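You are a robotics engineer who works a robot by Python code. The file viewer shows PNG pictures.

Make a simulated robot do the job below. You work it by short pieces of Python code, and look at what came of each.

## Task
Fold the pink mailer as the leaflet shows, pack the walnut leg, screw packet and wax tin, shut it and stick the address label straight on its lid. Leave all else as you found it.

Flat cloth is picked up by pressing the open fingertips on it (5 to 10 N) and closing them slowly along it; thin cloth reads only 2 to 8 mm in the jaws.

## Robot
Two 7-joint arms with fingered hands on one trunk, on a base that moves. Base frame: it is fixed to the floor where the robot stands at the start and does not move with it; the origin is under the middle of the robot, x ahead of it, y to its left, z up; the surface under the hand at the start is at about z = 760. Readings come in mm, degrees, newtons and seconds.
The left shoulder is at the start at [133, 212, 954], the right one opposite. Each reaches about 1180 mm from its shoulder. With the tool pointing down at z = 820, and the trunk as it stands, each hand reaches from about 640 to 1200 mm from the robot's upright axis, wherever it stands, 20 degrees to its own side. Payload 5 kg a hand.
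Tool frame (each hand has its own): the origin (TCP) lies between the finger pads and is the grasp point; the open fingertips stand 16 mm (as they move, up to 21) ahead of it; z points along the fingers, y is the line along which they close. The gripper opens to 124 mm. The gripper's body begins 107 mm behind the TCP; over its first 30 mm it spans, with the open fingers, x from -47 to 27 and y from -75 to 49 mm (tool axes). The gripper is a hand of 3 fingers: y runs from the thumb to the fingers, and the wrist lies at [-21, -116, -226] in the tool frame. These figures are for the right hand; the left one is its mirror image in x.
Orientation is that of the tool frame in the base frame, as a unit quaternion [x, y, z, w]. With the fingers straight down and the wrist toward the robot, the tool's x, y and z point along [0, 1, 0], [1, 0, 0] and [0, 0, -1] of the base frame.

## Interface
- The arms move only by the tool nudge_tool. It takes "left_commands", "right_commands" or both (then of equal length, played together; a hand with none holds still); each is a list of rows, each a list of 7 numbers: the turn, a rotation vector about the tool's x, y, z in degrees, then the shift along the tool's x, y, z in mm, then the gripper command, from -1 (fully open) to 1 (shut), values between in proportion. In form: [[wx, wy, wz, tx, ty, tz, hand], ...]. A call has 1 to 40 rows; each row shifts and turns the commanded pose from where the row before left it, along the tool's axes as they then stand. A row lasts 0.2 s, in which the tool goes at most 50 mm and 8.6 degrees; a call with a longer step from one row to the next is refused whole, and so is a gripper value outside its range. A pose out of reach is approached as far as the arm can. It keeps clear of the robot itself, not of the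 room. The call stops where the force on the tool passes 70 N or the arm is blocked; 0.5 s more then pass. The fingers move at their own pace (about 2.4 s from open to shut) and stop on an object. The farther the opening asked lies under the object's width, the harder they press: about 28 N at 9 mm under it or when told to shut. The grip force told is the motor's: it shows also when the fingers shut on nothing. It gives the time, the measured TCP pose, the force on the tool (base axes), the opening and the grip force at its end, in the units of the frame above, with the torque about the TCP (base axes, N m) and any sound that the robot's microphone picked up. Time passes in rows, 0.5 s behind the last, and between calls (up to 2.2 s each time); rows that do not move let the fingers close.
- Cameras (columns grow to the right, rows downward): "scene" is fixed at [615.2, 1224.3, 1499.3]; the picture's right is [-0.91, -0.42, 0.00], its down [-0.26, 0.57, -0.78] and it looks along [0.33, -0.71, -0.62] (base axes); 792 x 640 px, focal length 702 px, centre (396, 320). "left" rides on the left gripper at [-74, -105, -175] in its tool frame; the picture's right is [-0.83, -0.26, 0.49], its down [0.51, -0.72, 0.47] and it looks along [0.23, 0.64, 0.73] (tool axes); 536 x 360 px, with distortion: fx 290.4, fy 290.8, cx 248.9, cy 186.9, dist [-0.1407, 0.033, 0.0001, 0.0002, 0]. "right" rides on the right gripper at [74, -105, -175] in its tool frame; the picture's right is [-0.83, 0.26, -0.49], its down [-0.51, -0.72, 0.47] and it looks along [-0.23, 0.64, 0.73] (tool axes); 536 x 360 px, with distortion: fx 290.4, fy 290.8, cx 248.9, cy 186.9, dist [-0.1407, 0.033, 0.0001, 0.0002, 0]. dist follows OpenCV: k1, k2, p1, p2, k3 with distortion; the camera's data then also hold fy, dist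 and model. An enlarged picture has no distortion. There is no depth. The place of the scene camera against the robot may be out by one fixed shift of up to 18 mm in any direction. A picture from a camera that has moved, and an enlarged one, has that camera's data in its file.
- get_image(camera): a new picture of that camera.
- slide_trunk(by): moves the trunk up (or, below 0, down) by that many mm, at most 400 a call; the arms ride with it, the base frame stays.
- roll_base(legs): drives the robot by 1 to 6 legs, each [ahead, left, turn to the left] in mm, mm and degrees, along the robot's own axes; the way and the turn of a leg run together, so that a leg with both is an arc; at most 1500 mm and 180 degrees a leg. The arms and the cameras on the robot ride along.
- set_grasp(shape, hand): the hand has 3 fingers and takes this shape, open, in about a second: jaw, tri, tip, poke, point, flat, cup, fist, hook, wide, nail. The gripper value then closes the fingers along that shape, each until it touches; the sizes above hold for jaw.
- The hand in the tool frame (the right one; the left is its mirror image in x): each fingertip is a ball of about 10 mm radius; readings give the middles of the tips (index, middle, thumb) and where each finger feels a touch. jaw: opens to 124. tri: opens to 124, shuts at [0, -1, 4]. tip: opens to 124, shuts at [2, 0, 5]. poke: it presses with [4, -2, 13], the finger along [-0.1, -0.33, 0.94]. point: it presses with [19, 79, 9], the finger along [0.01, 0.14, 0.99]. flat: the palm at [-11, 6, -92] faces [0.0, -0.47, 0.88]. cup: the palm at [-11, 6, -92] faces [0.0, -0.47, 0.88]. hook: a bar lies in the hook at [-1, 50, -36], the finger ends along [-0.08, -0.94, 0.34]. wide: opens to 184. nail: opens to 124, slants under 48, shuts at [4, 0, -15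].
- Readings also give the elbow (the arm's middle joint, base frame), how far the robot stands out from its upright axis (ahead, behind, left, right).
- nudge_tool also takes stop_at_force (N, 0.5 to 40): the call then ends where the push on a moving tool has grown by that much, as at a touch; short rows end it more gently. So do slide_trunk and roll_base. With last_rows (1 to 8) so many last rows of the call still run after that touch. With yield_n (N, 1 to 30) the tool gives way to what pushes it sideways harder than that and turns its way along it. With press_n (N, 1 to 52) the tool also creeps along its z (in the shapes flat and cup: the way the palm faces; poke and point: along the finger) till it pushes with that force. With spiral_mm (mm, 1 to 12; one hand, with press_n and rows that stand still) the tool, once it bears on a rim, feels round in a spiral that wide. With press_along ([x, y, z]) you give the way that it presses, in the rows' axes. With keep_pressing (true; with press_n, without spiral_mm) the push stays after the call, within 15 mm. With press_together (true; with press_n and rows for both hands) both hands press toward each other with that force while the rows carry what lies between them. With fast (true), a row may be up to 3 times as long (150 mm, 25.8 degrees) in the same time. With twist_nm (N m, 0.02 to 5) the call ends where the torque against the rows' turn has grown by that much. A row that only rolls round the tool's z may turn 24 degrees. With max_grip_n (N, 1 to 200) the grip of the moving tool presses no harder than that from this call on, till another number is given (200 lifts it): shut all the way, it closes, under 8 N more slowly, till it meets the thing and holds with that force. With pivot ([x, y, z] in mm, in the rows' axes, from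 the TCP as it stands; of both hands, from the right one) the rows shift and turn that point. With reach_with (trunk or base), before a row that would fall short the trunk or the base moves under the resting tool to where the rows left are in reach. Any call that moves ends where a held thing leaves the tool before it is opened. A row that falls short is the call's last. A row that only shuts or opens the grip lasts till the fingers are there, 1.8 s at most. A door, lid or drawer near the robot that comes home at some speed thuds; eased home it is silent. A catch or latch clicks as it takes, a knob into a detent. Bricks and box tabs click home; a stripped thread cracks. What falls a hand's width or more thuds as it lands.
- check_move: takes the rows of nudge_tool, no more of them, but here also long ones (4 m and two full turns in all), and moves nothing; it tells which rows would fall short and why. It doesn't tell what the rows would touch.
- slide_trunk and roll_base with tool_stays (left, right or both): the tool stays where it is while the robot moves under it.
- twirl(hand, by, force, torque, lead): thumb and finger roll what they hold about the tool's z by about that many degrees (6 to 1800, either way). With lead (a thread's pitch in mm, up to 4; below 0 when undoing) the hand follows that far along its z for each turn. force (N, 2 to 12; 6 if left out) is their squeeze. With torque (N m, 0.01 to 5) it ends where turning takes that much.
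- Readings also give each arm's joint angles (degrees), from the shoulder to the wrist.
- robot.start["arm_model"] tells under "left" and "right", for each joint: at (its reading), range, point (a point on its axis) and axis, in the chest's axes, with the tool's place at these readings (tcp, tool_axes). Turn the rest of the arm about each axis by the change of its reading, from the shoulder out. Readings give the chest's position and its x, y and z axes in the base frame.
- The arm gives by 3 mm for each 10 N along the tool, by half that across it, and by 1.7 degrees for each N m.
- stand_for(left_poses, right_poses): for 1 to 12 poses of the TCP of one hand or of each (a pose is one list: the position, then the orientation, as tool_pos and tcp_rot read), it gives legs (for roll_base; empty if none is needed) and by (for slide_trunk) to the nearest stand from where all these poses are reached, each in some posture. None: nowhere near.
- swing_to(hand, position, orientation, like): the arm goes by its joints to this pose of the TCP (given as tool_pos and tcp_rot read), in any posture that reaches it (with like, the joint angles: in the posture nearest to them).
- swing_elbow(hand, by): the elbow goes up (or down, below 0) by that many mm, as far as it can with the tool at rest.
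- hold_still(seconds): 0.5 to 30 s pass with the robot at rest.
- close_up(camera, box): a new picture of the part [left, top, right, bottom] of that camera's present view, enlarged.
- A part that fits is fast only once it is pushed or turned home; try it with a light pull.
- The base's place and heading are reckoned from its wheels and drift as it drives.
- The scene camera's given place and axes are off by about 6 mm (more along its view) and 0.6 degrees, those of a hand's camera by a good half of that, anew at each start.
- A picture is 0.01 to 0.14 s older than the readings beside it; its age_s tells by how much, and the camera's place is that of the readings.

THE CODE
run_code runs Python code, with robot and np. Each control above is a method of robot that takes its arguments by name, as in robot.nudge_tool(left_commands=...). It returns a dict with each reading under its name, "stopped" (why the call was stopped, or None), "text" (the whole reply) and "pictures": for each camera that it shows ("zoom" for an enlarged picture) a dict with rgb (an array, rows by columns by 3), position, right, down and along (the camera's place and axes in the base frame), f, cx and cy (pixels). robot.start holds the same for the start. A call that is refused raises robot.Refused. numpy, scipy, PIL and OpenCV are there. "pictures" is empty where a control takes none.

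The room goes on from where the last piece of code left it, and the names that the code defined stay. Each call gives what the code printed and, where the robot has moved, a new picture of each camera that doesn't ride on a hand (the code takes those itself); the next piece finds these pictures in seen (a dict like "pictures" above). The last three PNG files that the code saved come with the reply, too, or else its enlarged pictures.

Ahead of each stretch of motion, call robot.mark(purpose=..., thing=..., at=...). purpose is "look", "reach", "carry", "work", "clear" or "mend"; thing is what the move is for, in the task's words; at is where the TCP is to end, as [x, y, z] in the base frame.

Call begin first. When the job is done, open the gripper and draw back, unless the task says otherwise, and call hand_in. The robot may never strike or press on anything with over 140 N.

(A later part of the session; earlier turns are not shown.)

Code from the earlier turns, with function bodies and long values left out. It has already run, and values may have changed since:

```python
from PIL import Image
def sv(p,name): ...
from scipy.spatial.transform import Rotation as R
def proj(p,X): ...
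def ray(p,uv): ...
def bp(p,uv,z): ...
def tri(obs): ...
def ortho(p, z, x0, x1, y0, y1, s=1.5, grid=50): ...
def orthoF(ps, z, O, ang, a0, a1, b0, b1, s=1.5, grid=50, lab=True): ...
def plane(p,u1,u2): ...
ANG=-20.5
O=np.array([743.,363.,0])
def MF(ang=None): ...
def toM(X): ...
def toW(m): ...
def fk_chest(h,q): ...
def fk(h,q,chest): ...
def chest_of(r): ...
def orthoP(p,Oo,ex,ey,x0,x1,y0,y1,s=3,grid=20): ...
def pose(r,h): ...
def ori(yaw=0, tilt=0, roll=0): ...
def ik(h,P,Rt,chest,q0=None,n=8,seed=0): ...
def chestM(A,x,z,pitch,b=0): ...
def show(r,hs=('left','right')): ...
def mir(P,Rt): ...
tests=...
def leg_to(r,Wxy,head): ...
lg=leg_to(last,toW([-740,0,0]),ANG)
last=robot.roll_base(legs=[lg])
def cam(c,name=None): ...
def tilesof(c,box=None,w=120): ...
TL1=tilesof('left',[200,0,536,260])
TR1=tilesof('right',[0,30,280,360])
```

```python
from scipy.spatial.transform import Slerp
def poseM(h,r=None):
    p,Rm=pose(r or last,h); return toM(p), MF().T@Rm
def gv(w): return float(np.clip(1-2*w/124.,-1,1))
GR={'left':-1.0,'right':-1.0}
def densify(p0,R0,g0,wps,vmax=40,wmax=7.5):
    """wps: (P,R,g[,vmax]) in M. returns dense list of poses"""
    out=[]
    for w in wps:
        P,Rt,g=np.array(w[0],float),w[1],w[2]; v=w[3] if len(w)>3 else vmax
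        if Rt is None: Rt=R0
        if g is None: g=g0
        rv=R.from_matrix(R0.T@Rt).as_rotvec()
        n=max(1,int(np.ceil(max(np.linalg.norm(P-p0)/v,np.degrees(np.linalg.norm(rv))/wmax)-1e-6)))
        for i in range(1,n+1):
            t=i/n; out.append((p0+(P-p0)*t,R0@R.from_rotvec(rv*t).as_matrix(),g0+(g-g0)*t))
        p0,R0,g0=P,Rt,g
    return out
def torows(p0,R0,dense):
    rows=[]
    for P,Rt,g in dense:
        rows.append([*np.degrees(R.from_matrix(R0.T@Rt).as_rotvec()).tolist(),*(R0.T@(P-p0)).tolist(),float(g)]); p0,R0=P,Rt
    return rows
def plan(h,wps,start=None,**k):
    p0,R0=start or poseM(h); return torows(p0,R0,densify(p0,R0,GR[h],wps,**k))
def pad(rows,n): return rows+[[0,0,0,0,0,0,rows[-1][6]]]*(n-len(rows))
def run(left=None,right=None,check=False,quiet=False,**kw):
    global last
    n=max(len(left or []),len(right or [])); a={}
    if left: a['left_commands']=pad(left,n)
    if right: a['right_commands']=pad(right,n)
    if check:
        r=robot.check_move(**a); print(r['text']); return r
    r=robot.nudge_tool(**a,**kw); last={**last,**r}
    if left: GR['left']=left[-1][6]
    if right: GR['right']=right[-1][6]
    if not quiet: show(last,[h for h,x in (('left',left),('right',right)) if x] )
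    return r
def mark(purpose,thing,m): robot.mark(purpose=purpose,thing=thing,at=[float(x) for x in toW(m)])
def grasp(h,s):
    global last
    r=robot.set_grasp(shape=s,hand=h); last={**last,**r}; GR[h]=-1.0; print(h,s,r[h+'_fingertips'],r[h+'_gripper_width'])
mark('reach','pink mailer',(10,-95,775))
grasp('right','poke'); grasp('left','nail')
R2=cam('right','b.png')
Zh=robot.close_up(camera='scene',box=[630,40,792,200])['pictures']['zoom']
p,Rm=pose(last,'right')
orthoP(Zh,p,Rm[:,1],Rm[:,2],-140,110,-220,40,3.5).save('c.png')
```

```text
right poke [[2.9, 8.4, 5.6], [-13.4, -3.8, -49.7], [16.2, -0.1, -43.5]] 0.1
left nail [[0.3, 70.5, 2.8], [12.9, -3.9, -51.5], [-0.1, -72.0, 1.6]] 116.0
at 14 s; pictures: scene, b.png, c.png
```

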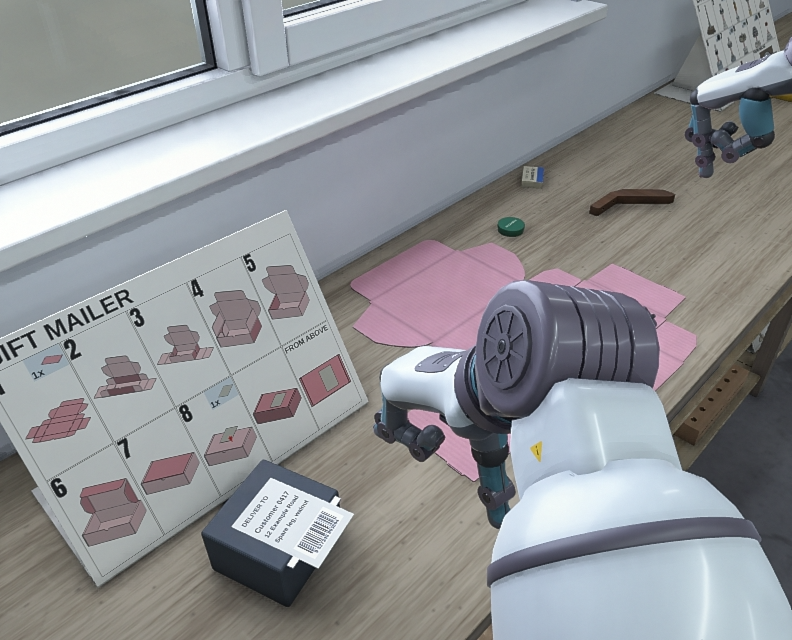

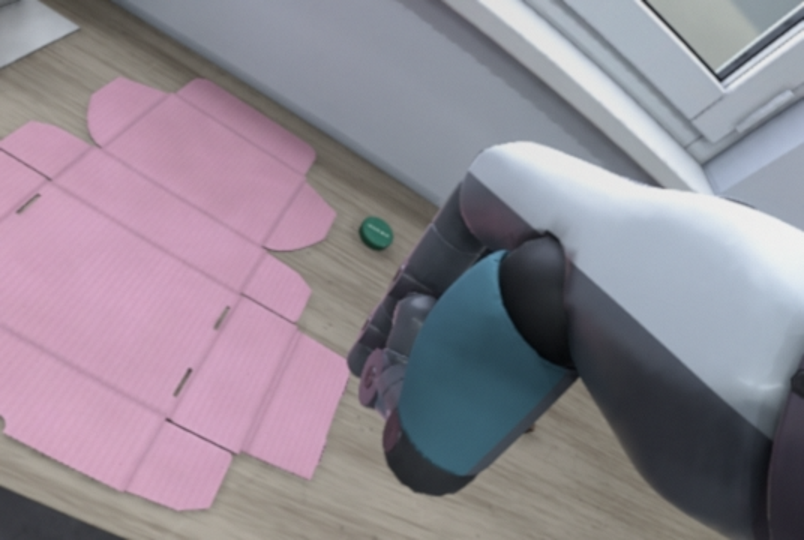

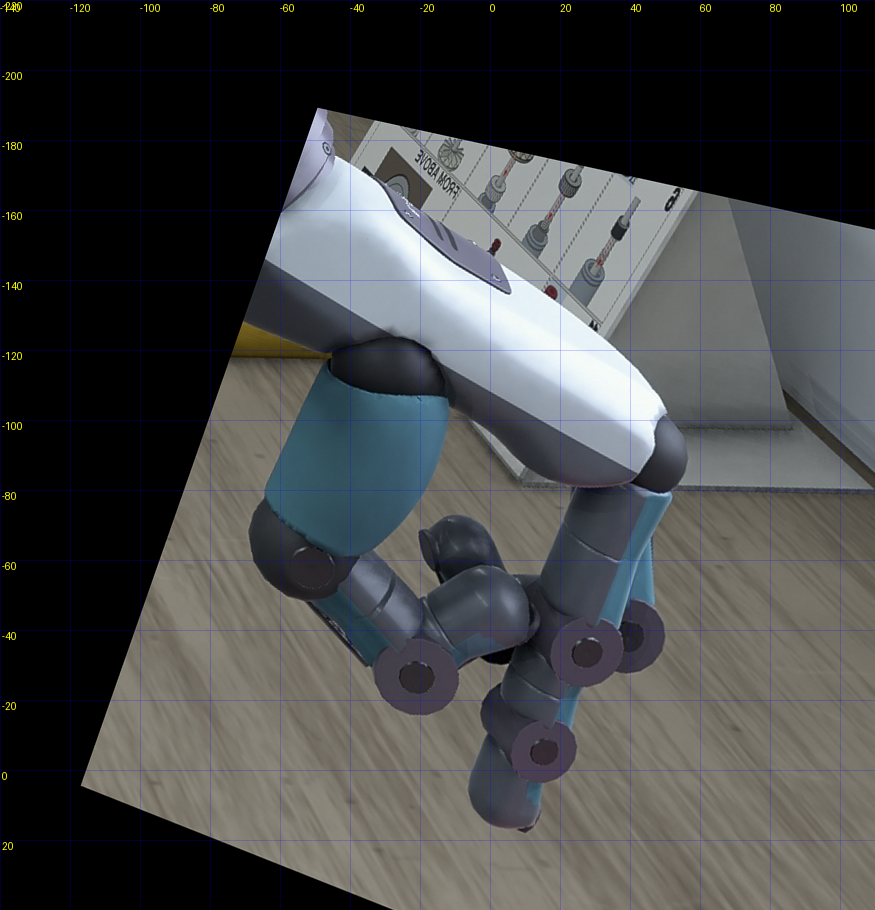

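```python
def tipM(h,i,r=None):
    r=r or last; p,Rm=poseM(h,r); return p+Rm@np.array(r[h+'_fingertips'][i])
def at(P,Rt,off): return np.array(P,float)-Rt@np.array(off,float)
POKE={'right':np.array([2.9,8.4,5.6]),'left':np.array([-2.9,8.4,5.6])}
Rr=ori(80,20); Rl=ori(0,15)
rr=plan('right',[(at((10,-92,830),Rr,POKE['right']),Rr,-1),(at((10,-92,785),Rr,POKE['right']),Rr,-1,20)])
rl=plan('left',[((-142,60,815),Rl,gv(38))],vmax=34)
run(rl,rr,check=True)
mark('reach','pink mailer',(10,-92,778))
run(rl,rr); print(last['left_fingertips'],tipM('right',0))
L2=cam('left','a.png'); R2=cam('right','b.png')
```

```text
right hand would fall short: row 7, 8, 9, 10, 11 (row 7: joint 7 at its end (1 is at the shoulder); short by 10.0 mm and 3.0 degrees; another posture of the arm reaches the last pose; with reach_with the robot looks for a place from which the rows are in reach)
left fingertips at the last pose, as now bent (base frame): [[696.0, 446.0, 831.0], [618.0, 489.0, 870.0], [566.0, 494.0, 795.0]]
right fingertips at the last pose, as now bent (base frame): [[714.0, 268.0, 783.0], [715.0, 236.0, 838.0], [699.0, 249.0, 832.0]]
t 18.4 stopped: None
left M [-144.2  233.9  899. ] y [0.99 0.   0.14] z [ 0.14  0.   -0.99] F [-0.7  0.8 -0.2] w 77.1 gf 0.0 q [57, 53, -26, 141, 32, -93, 52]
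right M [ -27.4 -144.6  916.1] y [0.67 0.71 0.21] z [ 0.1   0.2  -0.98] F [ 0.6  0.6 -1.1] w 0.1 gf 0.1 q [119, 62, -94, 114, -96, 35, -172]
  | right hand out of reach, approached as far as the arm can: row 7 (row 7: joint 7 at its end (1 is at the shoulder); short by 10.0 mm and 3.0 degrees)
  | left joints allow a turn about the tool's z of: [250.0, -30.0]
  | right joints allow a turn about the tool's z of: [350.0, 0.0]
[[-0.1, 48.1, 4.8], [13.1, -4.4, -55.4], [0.1, -49.9, 4.3]] [ -28.84635412 -138.98139033  913.00449515]
at 18 s; pictures: scene, a.png, b.png
```

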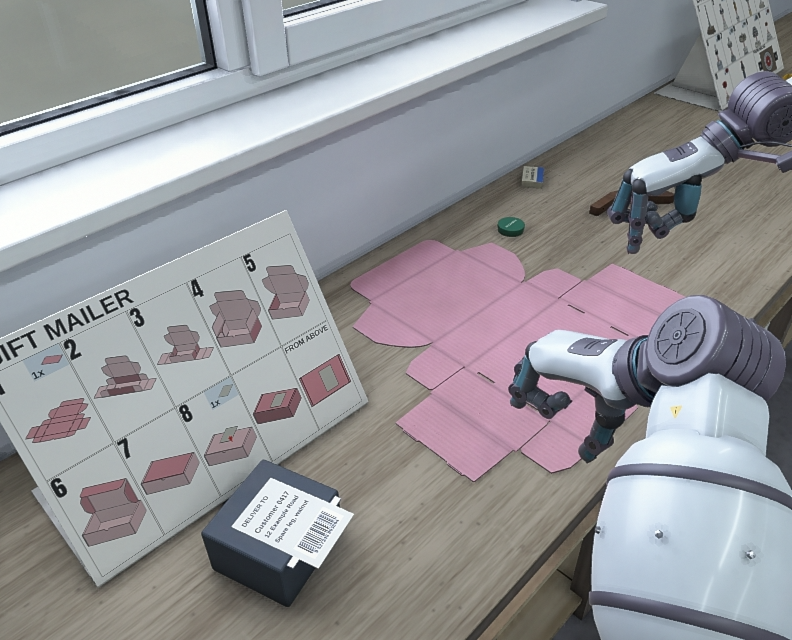

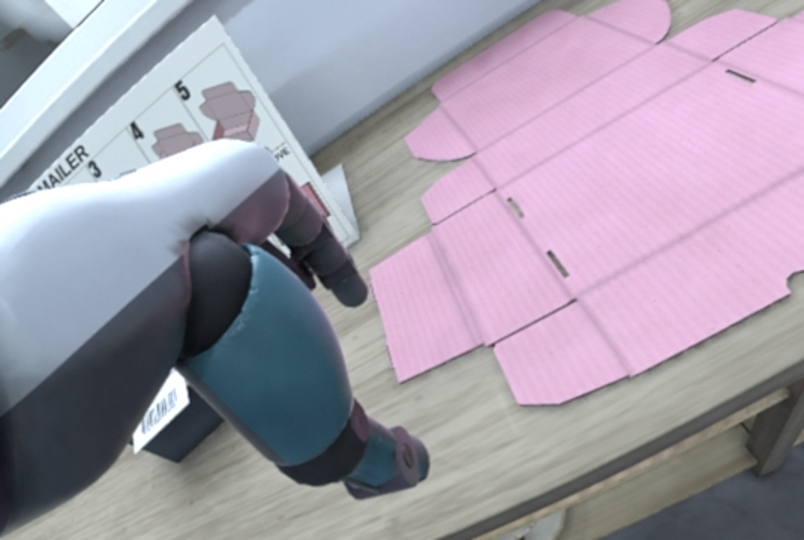

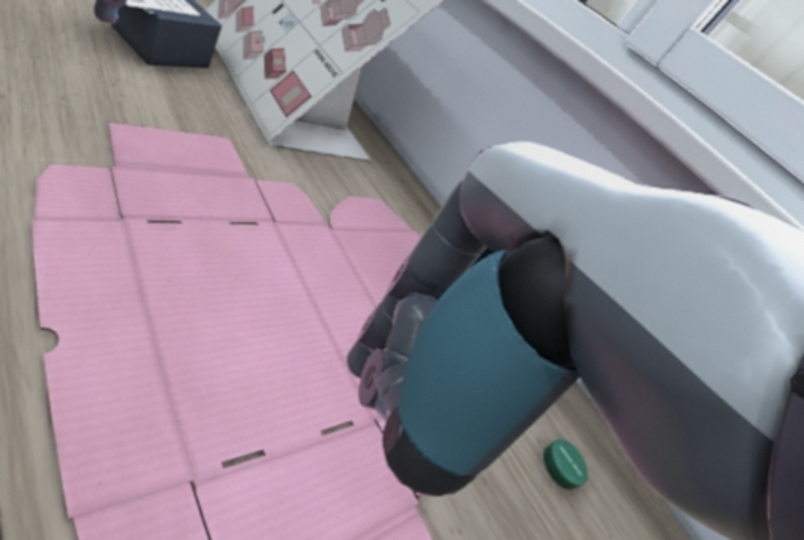

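```python
def chM(r=None):
    cp,cR=chest_of(r or last); return toM(cp), MF().T@cR
P=at((10,-92,880),Rr,POKE['right'])
q0=np.array(last['right_joint angles'])
b=ik('right',P,Rr,chM(),np.array([85,50,-60,100,110,-54,-66.]),n=6)
for m,q in b: print(round(m),q.round())
q1=[q for m,q in b if q[5]<0][0]
for t in np.linspace(0,1,9):
    p,Rm,pts,_=fk('right',q0+(q1-q0)*t,chM()); print(p.round(),'cam',(p+Rm@[74,-105,-175]).round(),'wrist',pts[5].round(),'elb',pts[3].round())
```

```text
49 [105.  52. -81.  95. -55.  46. 122.]
49 [105.  52. -81.  95. -55.  46. 122.]
49 [ 80.  42. -42.  95. 101. -66. -48.]
49 [ 84.  45. -49.  95. 105. -62. -49.]
0 [149. -20. 147.  95. 100.  90.  34.]
[ -28. -143.  915.] cam [-169. -203. 1068.] wrist [-111. -285. 1109.] elb [-407. -611. 1155.]
[ -29.  -53. 1002.] cam [-132. -178. 1146.] wrist [ -93. -273. 1111.] elb [-391. -600. 1135.]
[  13.  -26. 1107.] cam [ -68. -203. 1202.] wrist [ -77. -263. 1112.] elb [-378. -588. 1113.]
[  90.  -62. 1174.] cam [ 1.00e+00 -2.58e+02  1.20e+03] wrist [ -61. -257. 1111.] elb [-368. -576. 1088.]
[ 168. -130. 1164.] cam [  44. -306. 1138.] wrist [ -46. -254. 1107.] elb [-361. -563. 1061.]
[ 211. -184. 1081.] cam [  42. -318. 1051.] wrist [ -33. -256. 1100.] elb [-357. -550. 1033.]
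[ 192. -192.  969.] cam [   1. -292.  988.] wrist [ -20. -262. 1090.] elb [-357. -537. 1003.]
[ 116. -153.  889.] cam [ -53. -257.  977.] wrist [  -9. -273. 1075.] elb [-361. -523.  973.]
[  11. -102.  882.] cam [ -89. -245. 1011.] wrist [  -0. -289. 1055.] elb [-368. -509.  943.]
at 18 s; pictures: none, as the robot has not moved
```

```python
def swing(h,P,Rt,like):
    global last
    r=robot.swing_to(hand=h,position=toW(P).tolist(),orientation=R.from_matrix(MF()@Rt).as_quat().tolist(),like=[float(x) for x in like]); last={**last,**r}; show(last,[h]); return r
mark('reach','pink mailer',(10,-92,778))
try:
    swing('right',at((10,-92,860),Rr,POKE['right']),Rr,[90,46,-58,95,108,-58,-55])
except robot.Refused as e: print('refused',e)
```

```text
t 24.7 stopped: None
right M [  10.5 -102.2  861.6] y [0.16 0.93 0.34] z [ 0.06  0.34 -0.94] F [-0.8 -0.9  0.1] w 0.1 gf 0.1 q [86, 46, -55, 94, 108, -58, -52]
at 25 s; pictures: scene
```

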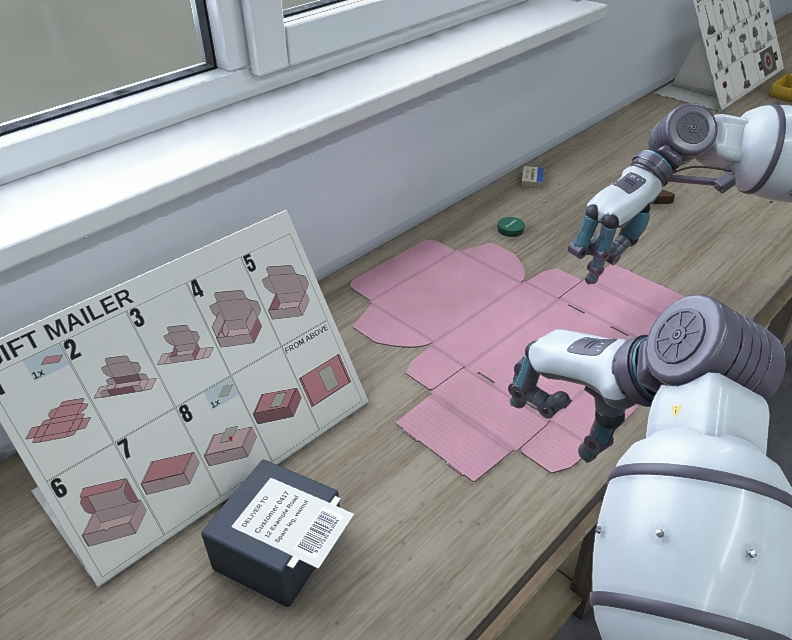

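```python
def go(left=None,right=None,**kw):
    n=max(len(left or []),len(right or [])); a={}
    if left: a['left_commands']=pad(left,n)
    if right: a['right_commands']=pad(right,n)
    r=robot.check_move(**a)
    if 'fall short' in r['text'] and 'would fall short' in r['text']:
        print(r['text']); raise Exception('not reachable')
    return run(left,right,**kw)
R2b=cam('right')
rr=plan('right',[(at((10,-92,787),Rr,POKE['right']),Rr,-1,20)])
rl=plan('left',[((-142,60,815),Rl,gv(38))],vmax=34)
rl=[r[:6]+[gv(38)] for r in rl]
mark('reach','pink mailer',(10,-92,778))
go(rl,rr); print(last['left_fingertips'],tipM('right',0))
L3=cam('left','a.png'); R3=cam('right','b.png')
```

```text
t 26.5 stopped: None
left M [-142.9   58.9  816.1] y [ 0.97 -0.    0.26] z [ 0.26 -0.   -0.97] F [-0.2 -0.2 -0.3] w 38.1 gf 0.0 q [57, 32, -49, 136, -2, -96, 56]
right M [  11.2 -102.6  791.9] y [0.17 0.93 0.34] z [ 0.06  0.34 -0.94] F [-0.5  0.4  0.9] w 0.1 gf 0.1 q [81, 45, -55, 91, 107, -55, -57]
  | left joints allow a turn about the tool's z of: [300.0, -80.0]
  | right joints allow a turn about the tool's z of: [200.0, -140.0]
[[-3.9, 28.6, -15.0], [13.2, -3.9, -57.1], [-3.1, -30.1, -16.0]] [  7.24737918 -98.16520603 788.95746463]
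at 27 s; pictures: scene, a.png, b.png
```

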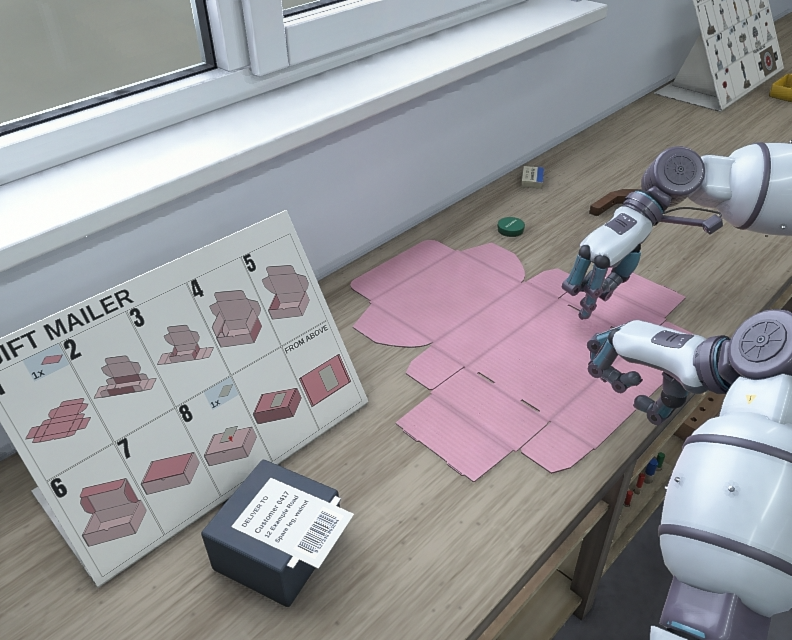

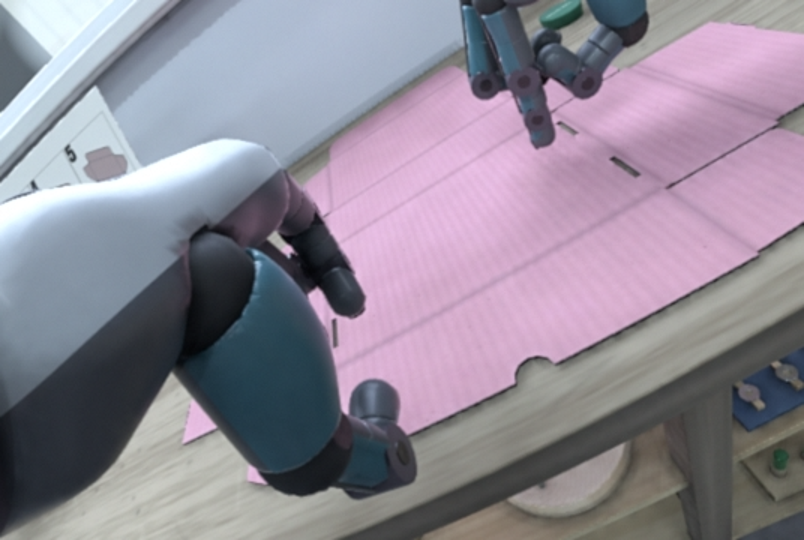

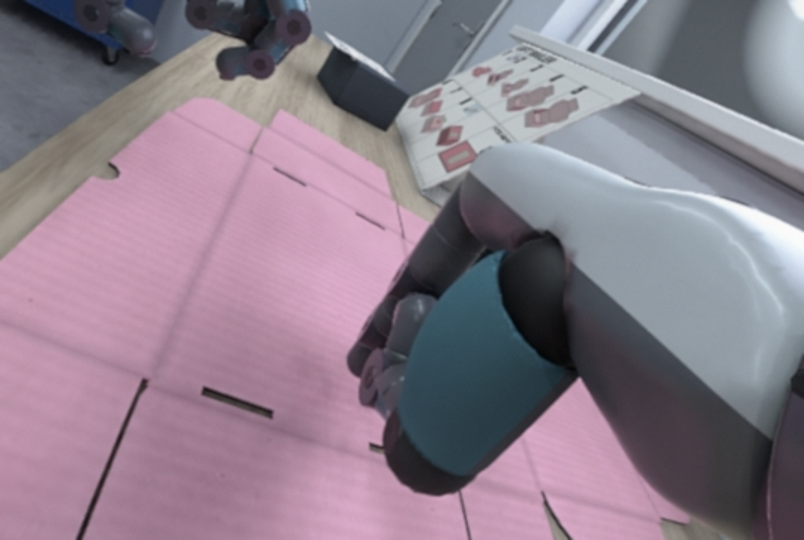

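```python
print(last['right_fingertips'])
Zh=robot.close_up(camera='scene',box=[570,310,730,440])['pictures']['zoom']
p,Rm=pose(last,'left')
orthoP(Zh,p+Rm[:,0]*-3,Rm[:,1],Rm[:,2],-100,70,-120,30,5.5,10).save('c.png')
Zr=robot.close_up(camera='right',box=[30,0,150,80])['pictures']['zoom']
orthoP(Zr,p+Rm[:,0]*-3,Rm[:,1],Rm[:,2],-100,70,-70,30,5.5,10).save('b.png')
Zl=robot.close_up(camera='left',box=[160,170,340,340])['pictures']['zoom']; sv(Zl,'a.png')
```

```text
[[4.7, 2.4, 4.0], [-13.4, -4.7, -56.4], [8.2, -3.9, -50.2]]
at 27 s; pictures: c.png, b.png, a.png
```

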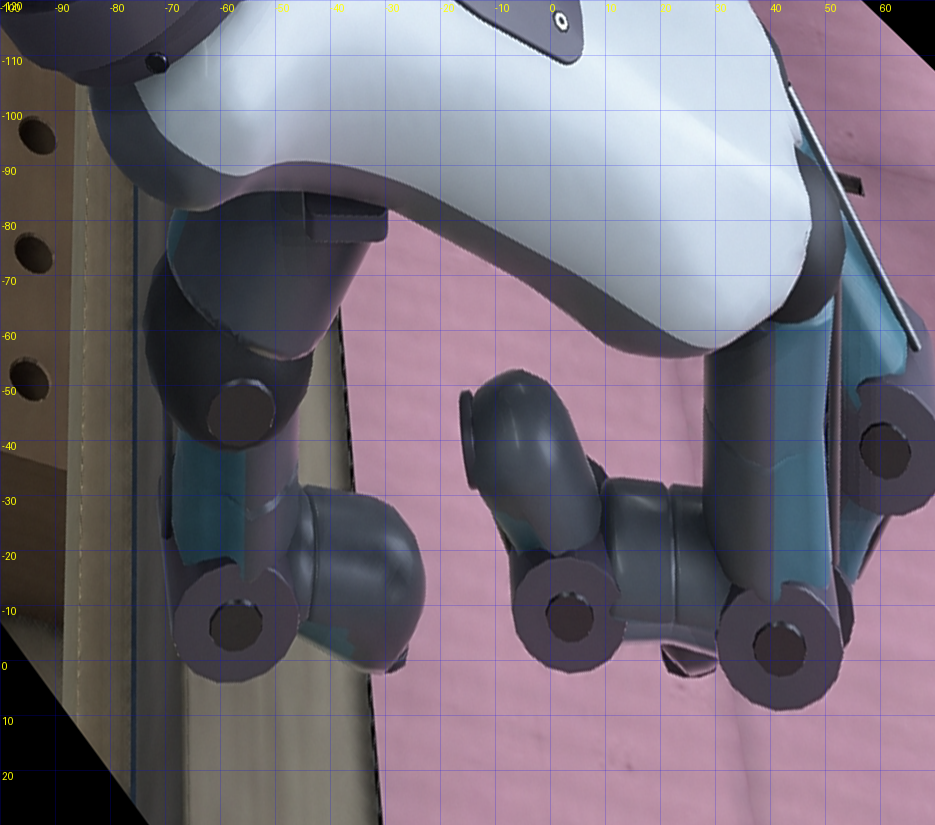

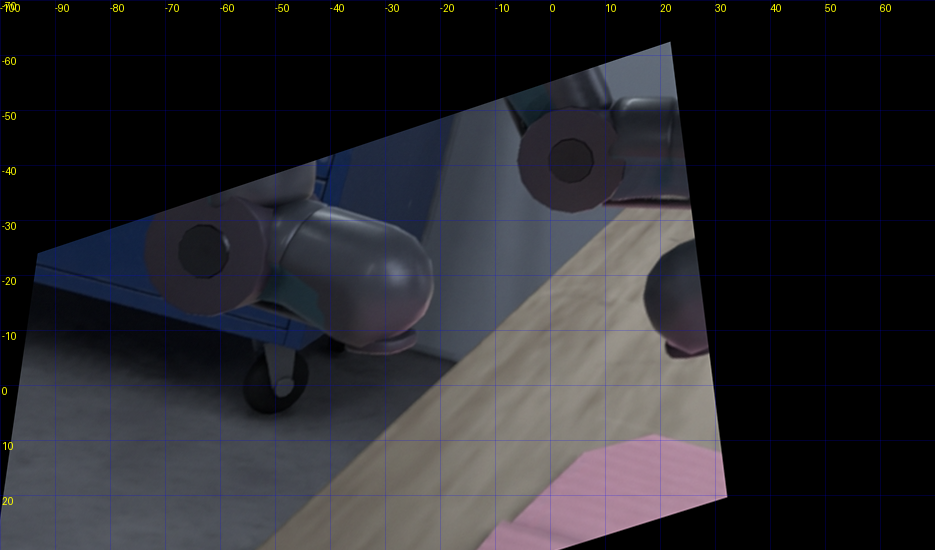

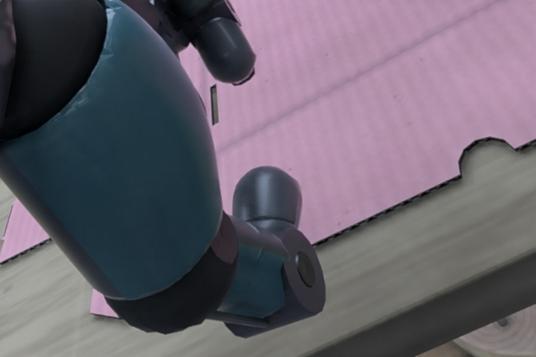

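```python
POKE={'right':np.array([4.7,2.4,4.0]),'left':np.array([-4.7,2.4,4.0])}
mark('work','pink mailer',(10,-100,776))
p,Rm=poseM('right')
r=run(right=plan('right',[(p+[0,0,-10],None,-1,10)])+[[0,0,0,0,0,0,-1]]*1)
r=run(right=[[0,0,0,0,0,0,-1]]*8,press_n=15,keep_pressing=True); print(tipM('right',0),last['right_fingertips'])
mark('reach','pink mailer',(-135,60,785))
Rl=ori(0,22)
go(left=plan('left',[((-138,60,800),Rl,gv(56))],vmax=8)+[[0,0,0,0,0,0,gv(56)]]*1); print(last['left_fingertips'],tipM('left',2))
p,Rm=pose(last,'left')
Zr=robot.close_up(camera='right',box=[0,0,150,100])['pictures']['zoom']
orthoP(Zr,p+Rm[:,0]*-3,Rm[:,1],Rm[:,2],-100,70,-70,40,5.5,10).save('b.png')
L4=cam('left','a.png')
```

```text
t 27.1 stopped: None
right M [  11.2 -102.7  781.3] y [0.16 0.92 0.34] z [ 0.06  0.34 -0.94] F [ 0.7 -0.4 -1.2] w 0.1 gf 0.1 q [80, 44, -55, 90, 107, -55, -58]
  | right joints allow a turn about the tool's z of: [200.0, -140.0]
t 29.1 stopped: None
right M [  11.5 -101.9  775.1] y [0.17 0.92 0.35] z [ 0.06  0.34 -0.94] F [-4.2  0.7 13.2] w 0.1 gf 0.0 q [79, 44, -54, 89, 108, -55, -59]
  | left_mean force: [0.11, -0.22, -0.17]
  | right_mean force: [-2.67, 0.48, 11.54]
  | right_still pressing with: 15
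  | right_touch: [[7.9, 6.4, 15.0], -, -]
  | right joints allow a turn about the tool's z of: [200.0, -130.0]
[  7.75421997 -98.5319135  771.93971235] [[4.3, 1.4, 3.9], [-13.4, -4.7, -56.4], [8.2, -3.9, -50.2]]
t 30.9 stopped: None
left M [-135.5   58.6  800.9] y [ 0.93 -0.    0.38] z [ 0.38 -0.   -0.93] F [-0.5  0.7 -0.1] w 55.1 gf 0.0 q [54, 34, -52, 136, -11, -88, 59]
  | right_still pressing with: 15
  | right_touch: [[7.6, 6.0, 15.0], -, -]
  | left joints allow a turn about the tool's z of: [310.0, -100.0]
[[-2.3, 37.4, -7.8], [13.2, -3.9, -57.1], [-1.6, -39.5, -9.9]] [-175.81724316   57.02105471  795.24170467]
at 31 s; pictures: scene, b.png, a.png
```

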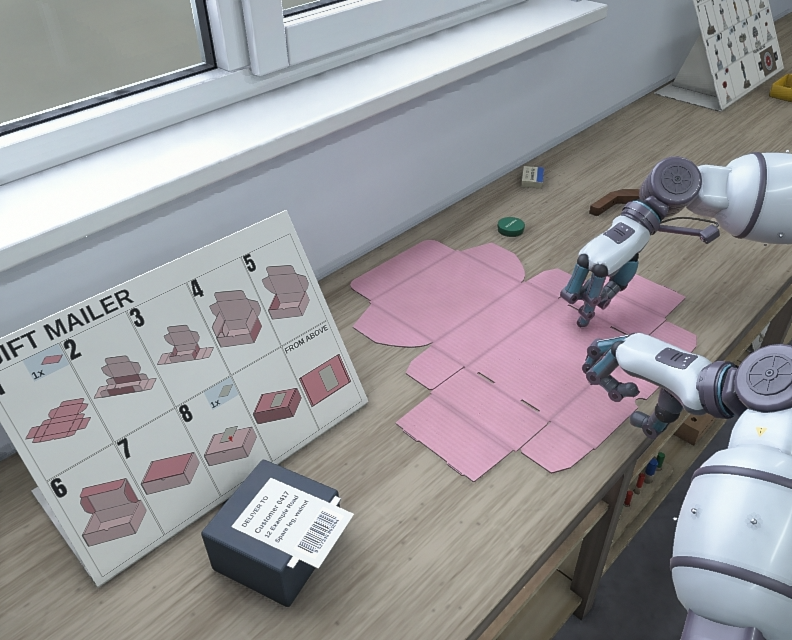

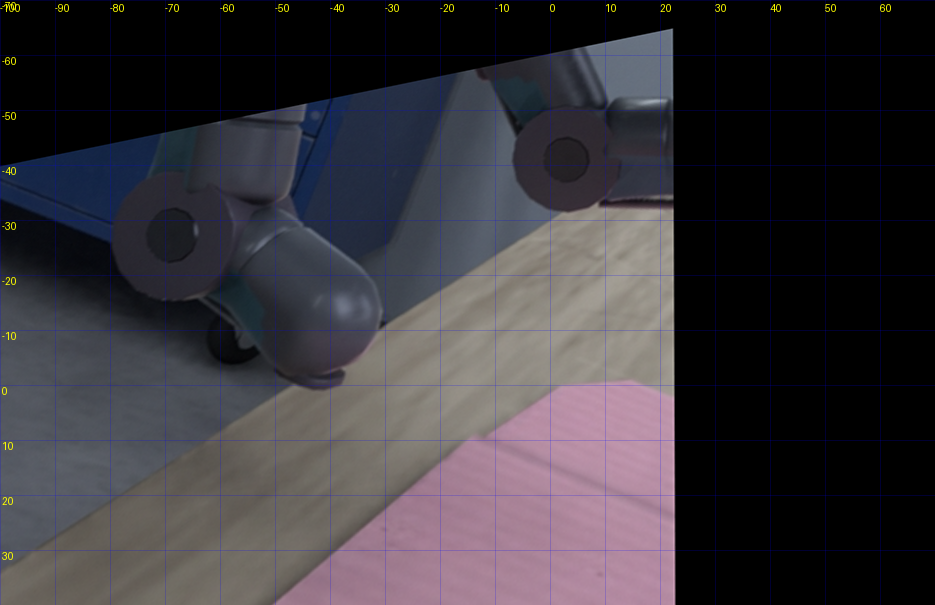

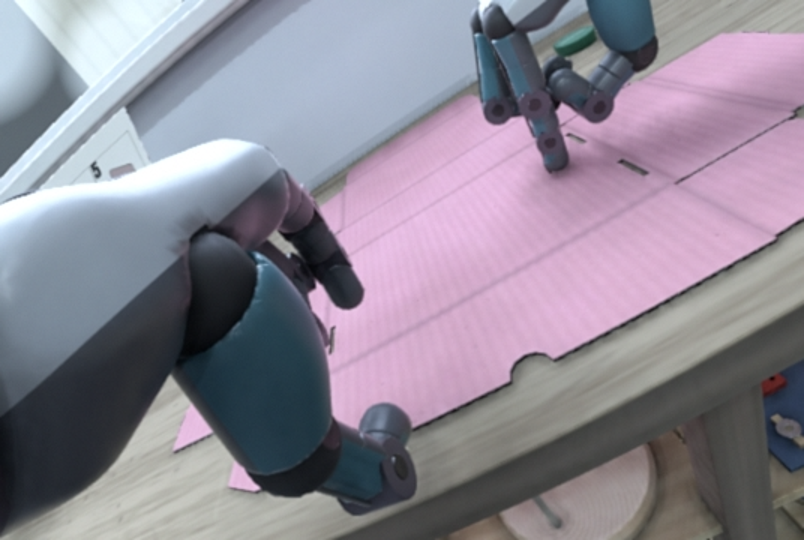

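```python
TH=np.array(last['left_fingertips'][2]); g=GR['left']
Rl=ori(0,8)
mark('reach','pink mailer',(-127,57,771))
go(left=plan('left',[(at((-167,57,777),Rl,TH),Rl,g)],vmax=10))
def along(h,d): 
    d=np.array(d,float); return (poseM(h)[1].T@(d/np.linalg.norm(d))).tolist()
def still(h,n): return [[0,0,0,0,0,0,GR[h]]]*n
r=run(left=still('left',6),press_n=3,press_along=along('left',(0,0,-1))); print(tipM('left',2),last['left_fingertips'])
TL=tilesof('left',[200,120,536,360])
orthoF(TL,763,O,ANG,-200,0,-150,150,3.5,10).save('a.png')
Zr=robot.close_up(camera='right',box=[20,20,140,100])['pictures']['zoom']; Image.fromarray(Zr['rgb']).resize((804,540)).save('b.png')
```

```text
t 32.0 stopped: None
left M [-127.2   59.   771.1] y [ 0.99 -0.    0.14] z [ 0.14  0.   -0.99] F [ 0.5 -0.1  0.8] w 55.1 gf 0.0 q [57, 31, -48, 130, 4, -94, 55]
  | right_still pressing with: 15
  | right_touch: [[7.9, 6.2, 15.7], -, -]
  | left joints allow a turn about the tool's z of: [260.0, -80.0]
t 33.7 stopped: None
left M [-126.1   59.   767.7] y [ 0.99 -0.    0.14] z [ 0.14 -0.   -0.99] F [ 0.2 -0.3  4.7] w 55.4 gf 0.0 q [57, 31, -48, 130, 4, -94, 56]
  | left_mean force: [0.16, 0.21, 1.5]
  | left_touch: [-, -, [3.1, -33.9, 2.7]]
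  | right_mean force: [-1.69, 1.9, 15.65]
  | right_still pressing with: 15
  | right_touch: [[7.8, 5.8, 15.3], -, -]
  | left joints allow a turn about the tool's z of: [260.0, -80.0]
[-165.46209605   59.01723569  771.51009972] [[-2.3, 37.4, -7.8], [13.2, -3.9, -57.1], [0.0, -38.4, -9.3]]
at 34 s; pictures: scene, a.png, b.png
```

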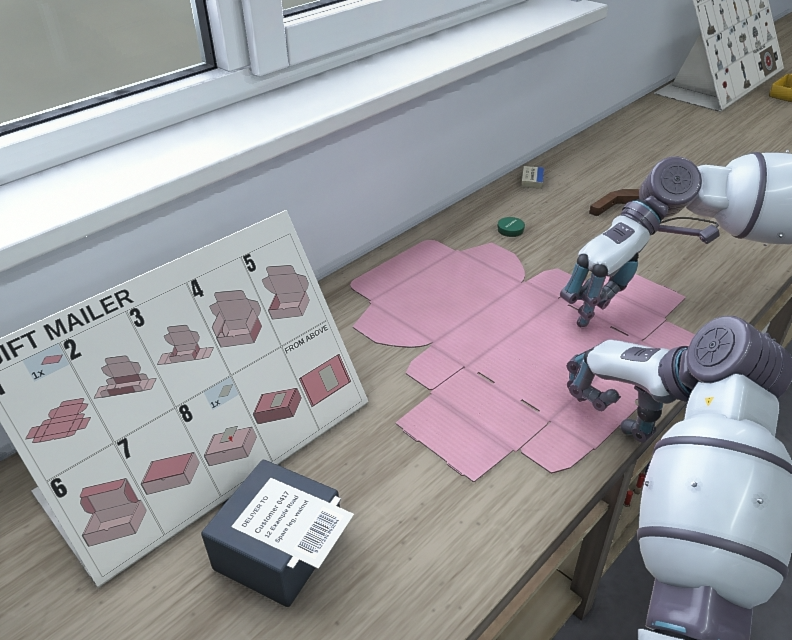

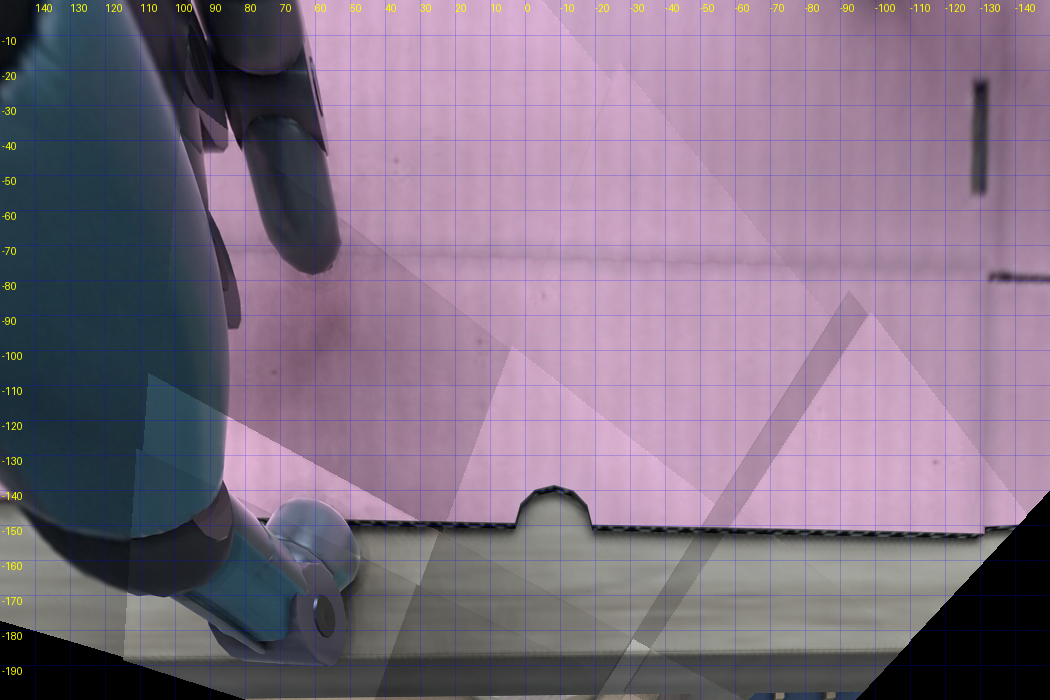

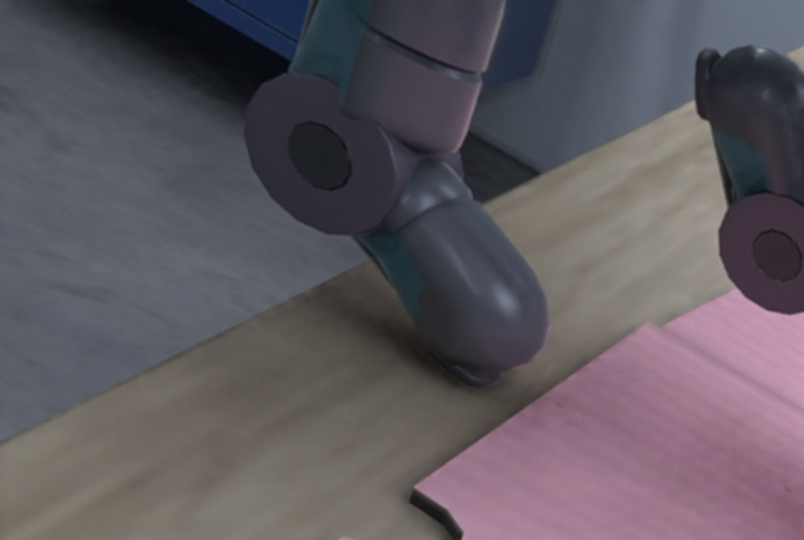

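```python
def rel(h,d,n,g=None):
    t=poseM(h)[1].T@np.array(d,float)/n; return [[0,0,0,*t.tolist(),GR[h] if g is None else g]]*n
mark('work','pink mailer',(-113,59,768))
try:
    r=run(left=rel('left',(14,0,0),10),press_n=2,press_along=along('left',(0,0,-1)),stop_at_force=5)
except robot.Refused as e: print(e)
print(tipM('left',2),last['left_fingertips'])
Zr=robot.close_up(camera='right',box=[30,30,150,110])['pictures']['zoom']; Image.fromarray(Zr['rgb']).resize((804,540)).save('b.png')
```

```text
t 36.1 stopped: stopped in row 10 (left hand): the force on the tool changed by as much as was asked; the commanded pose now lies on the row's line, as far along as the tool got
left M [-115.8   59.   768.8] y [ 0.99 -0.    0.14] z [ 0.14 -0.   -0.99] F [-1.3 -0.3  1.1] w 55.5 gf 0.1 q [57, 31, -48, 128, 5, -93, 55]
  | left_touch: [-, -, [3.3, -34.0, 2.4]]
  | right_still pressing with: 15
  | right_touch: [[8.0, 4.9, 14.0], -, -]
  | left joints allow a turn about the tool's z of: [260.0, -80.0]
  | stopped in row 10 (left hand): the force on the tool changed by as much as was asked; the commanded pose now lies on the row's line, as far along as the tool got
[-156.87045808   58.0448054   772.8664688 ] [[-2.3, 37.4, -7.8], [13.2, -3.9, -57.1], [-1.0, -40.1, -9.8]]
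at 36 s; pictures: scene, b.png
```

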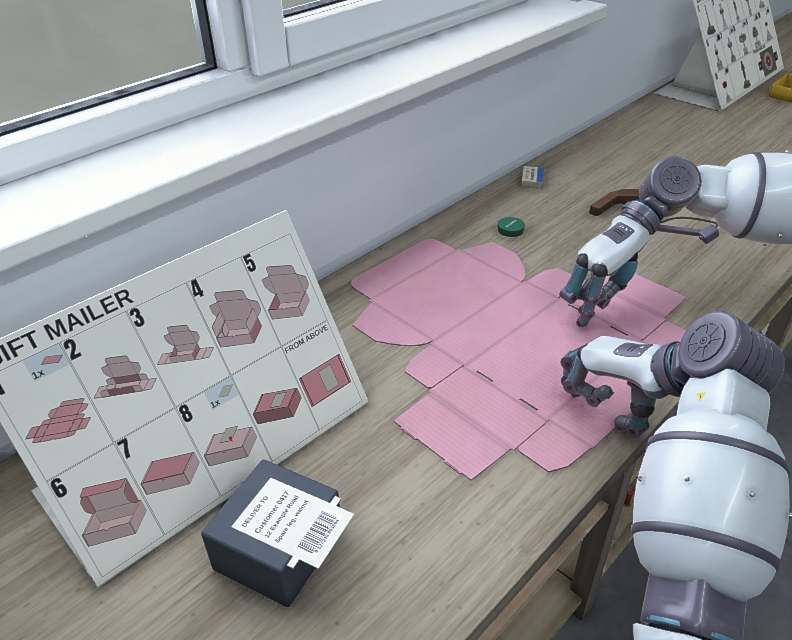

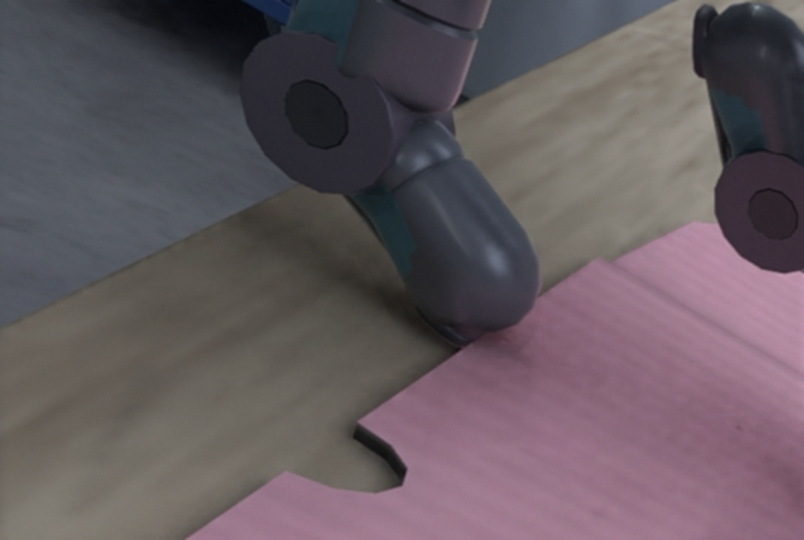

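```python
def relpath(h,ds,g=None):
    Rm=poseM(h)[1]; out=[]; prev=np.zeros(3)
    for d in ds:
        d=np.array(d,float); out.append([0,0,0,*(Rm.T@(d-prev)).tolist(),GR[h] if g is None else g]); prev=d
    return out
rad=74.5
ths=np.radians([0,0,0,2,5,9,14,19,24,30])
ds=[(rad*(1-np.cos(t)),0,rad*np.sin(t)) for t in ths]
mark('work','pink mailer',(-105,59,806))
r=run(left=relpath('left',ds),press_n=3,press_along=along('left',(np.cos(.2),0,-np.sin(.2))))
print(tipM('left',2),last['left_fingertips'])
R5=cam('right','b.png');L5=cam('left','a.png')
```

```text
t 38.5 stopped: None
left M [-102.3   60.3  803.6] y [ 0.99 -0.    0.14] z [ 0.14  0.   -0.99] F [ 1.  -0.1 -0.6] w 55.1 gf 0.0 q [60, 30, -46, 129, 8, -96, 53]
  | right_still pressing with: 15
  | right_touch: [[8.5, 4.5, 15.1], -, -]
  | left joints allow a turn about the tool's z of: [260.0, -30.0]
[-142.36926921   58.74912998  808.20427261] [[-2.3, 37.4, -7.8], [13.2, -3.9, -57.1], [-1.6, -39.0, -10.3]]
at 38 s; pictures: scene, b.png, a.png
```

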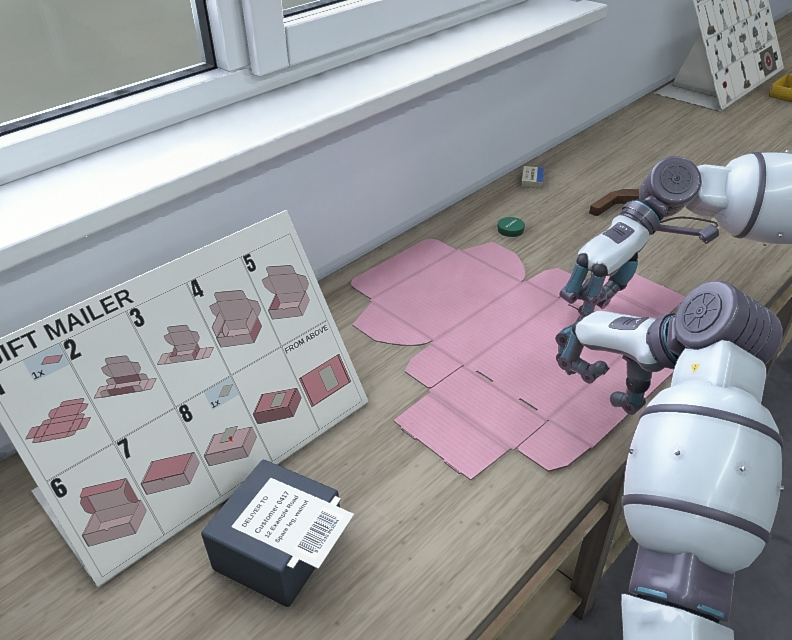

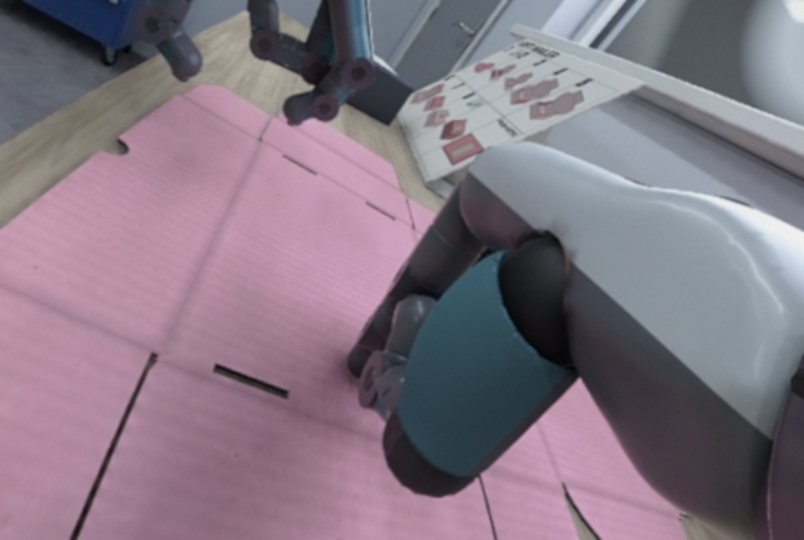

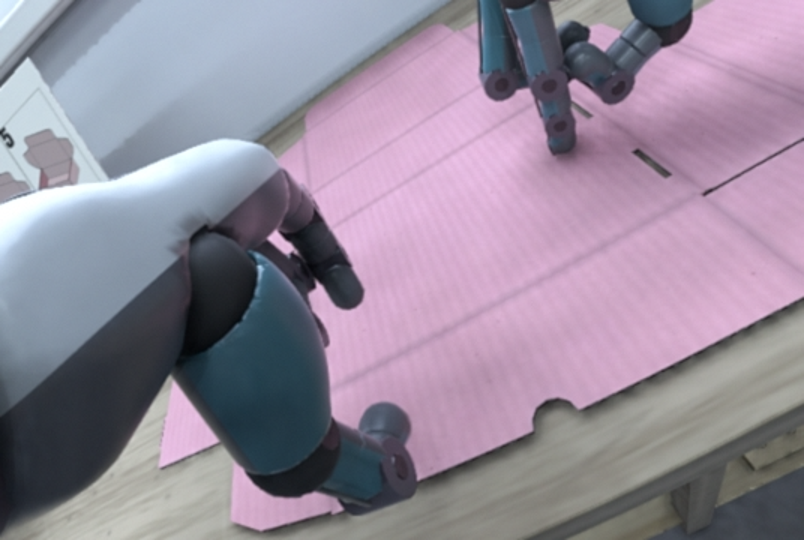

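```python
mark('mend','pink mailer',(-123,-35,768))
r=run(right=still('right',4),press_n=25,keep_pressing=True)
go(left=plan('left',[(at((-161,-35,785),Rl,TH),Rl,g,35),(at((-161,-35,774),Rl,TH),Rl,g,6)]))
r=run(left=still('left',6),press_n=4,press_along=along('left',(0,0,-1))); print(tipM('left',2),last['left_fingertips'])
r=run(left=still('left',12),press_n=9,press_along=along('left',(1,0,0))); print(tipM('left',2),last['left_fingertips'])
Zr=robot.close_up(camera='right',box=[0,60,120,150])['pictures']['zoom']; Image.fromarray(Zr['rgb']).resize((804,540)).save('b.png')
L5=cam('left','a.png')
```

```text
t 39.4 stopped: None
right M [  12.7 -102.2  774.9] y [0.16 0.92 0.36] z [ 0.07  0.35 -0.93] F [-3.3  0.2 24.2] w 0.1 gf 0.1 q [79, 44, -54, 89, 108, -55, -60]
  | left_mean force: [0.14, -0.28, 0.09]
  | right_mean force: [-2.54, 0.65, 21.66]
  | right_still pressing with: 25
  | right_touch: [[8.7, 6.6, 15.1], -, -]
  | right joints allow a turn about the tool's z of: [200.0, -130.0]
t 41.6 stopped: None
left M [-121.2  -34.3  769. ] y [0.99 0.   0.13] z [ 0.13  0.   -0.99] F [ 0.1 -0.4 -0.2] w 55.1 gf 0.0 q [61, 20, -54, 124, -1, -99, 57]
  | right_still pressing with: 25
  | right_touch: [[7.8, 5.2, 15.0], -, -]
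  | left joints allow a turn about the tool's z of: [260.0, -70.0]
t 43.3 stopped: None
left M [-121.4  -33.6  767.6] y [0.99 0.   0.13] z [ 0.13  0.   -0.99] F [-0.3  0.6  3.8] w 55.3 gf 0.0 q [61, 20, -54, 123, -1, -99, 56]
  | left_mean force: [-0.49, -0.01, 3.0]
  | left_touch: [-, -, [3.5, -33.6, 2.2]]
  | right_mean force: [-1.03, 1.83, 24.58]
  | right_still pressing with: 25
  | right_touch: [[8.5, 6.2, 13.5], -, -]
  | left joints allow a turn about the tool's z of: [270.0, -70.0]
[-159.50825215  -34.98293044  772.58502531] [[-2.3, 37.4, -7.8], [13.2, -3.9, -57.1], [-1.3, -37.1, -9.9]]
t 46.0 stopped: None
left M [-116.6  -35.9  767.8] y [ 0.99 -0.    0.12] z [ 0.12  0.   -0.99] F [-10.3   1.8   4.8] w 55.6 gf 0.1 q [61, 20, -54, 123, 0, -98, 56]
  | left_mean force: [-5.18, 2.31, 6.4]
  | left_touch: [-, -, [2.9, -36.1, 3.4]]
  | right_mean force: [0.61, 1.47, 24.37]
  | right_still pressing with: 25
  | right_touch: [[8.1, 4.5, 15.0], -, -]
  | left joints allow a turn about the tool's z of: [260.0, -70.0]
[-157.57051431  -37.96208122  772.93127364] [[-2.3, 37.4, -7.8], [13.2, -3.9, -57.1], [-2.1, -40.0, -10.2]]
at 46 s; pictures: scene, b.png, a.png
```

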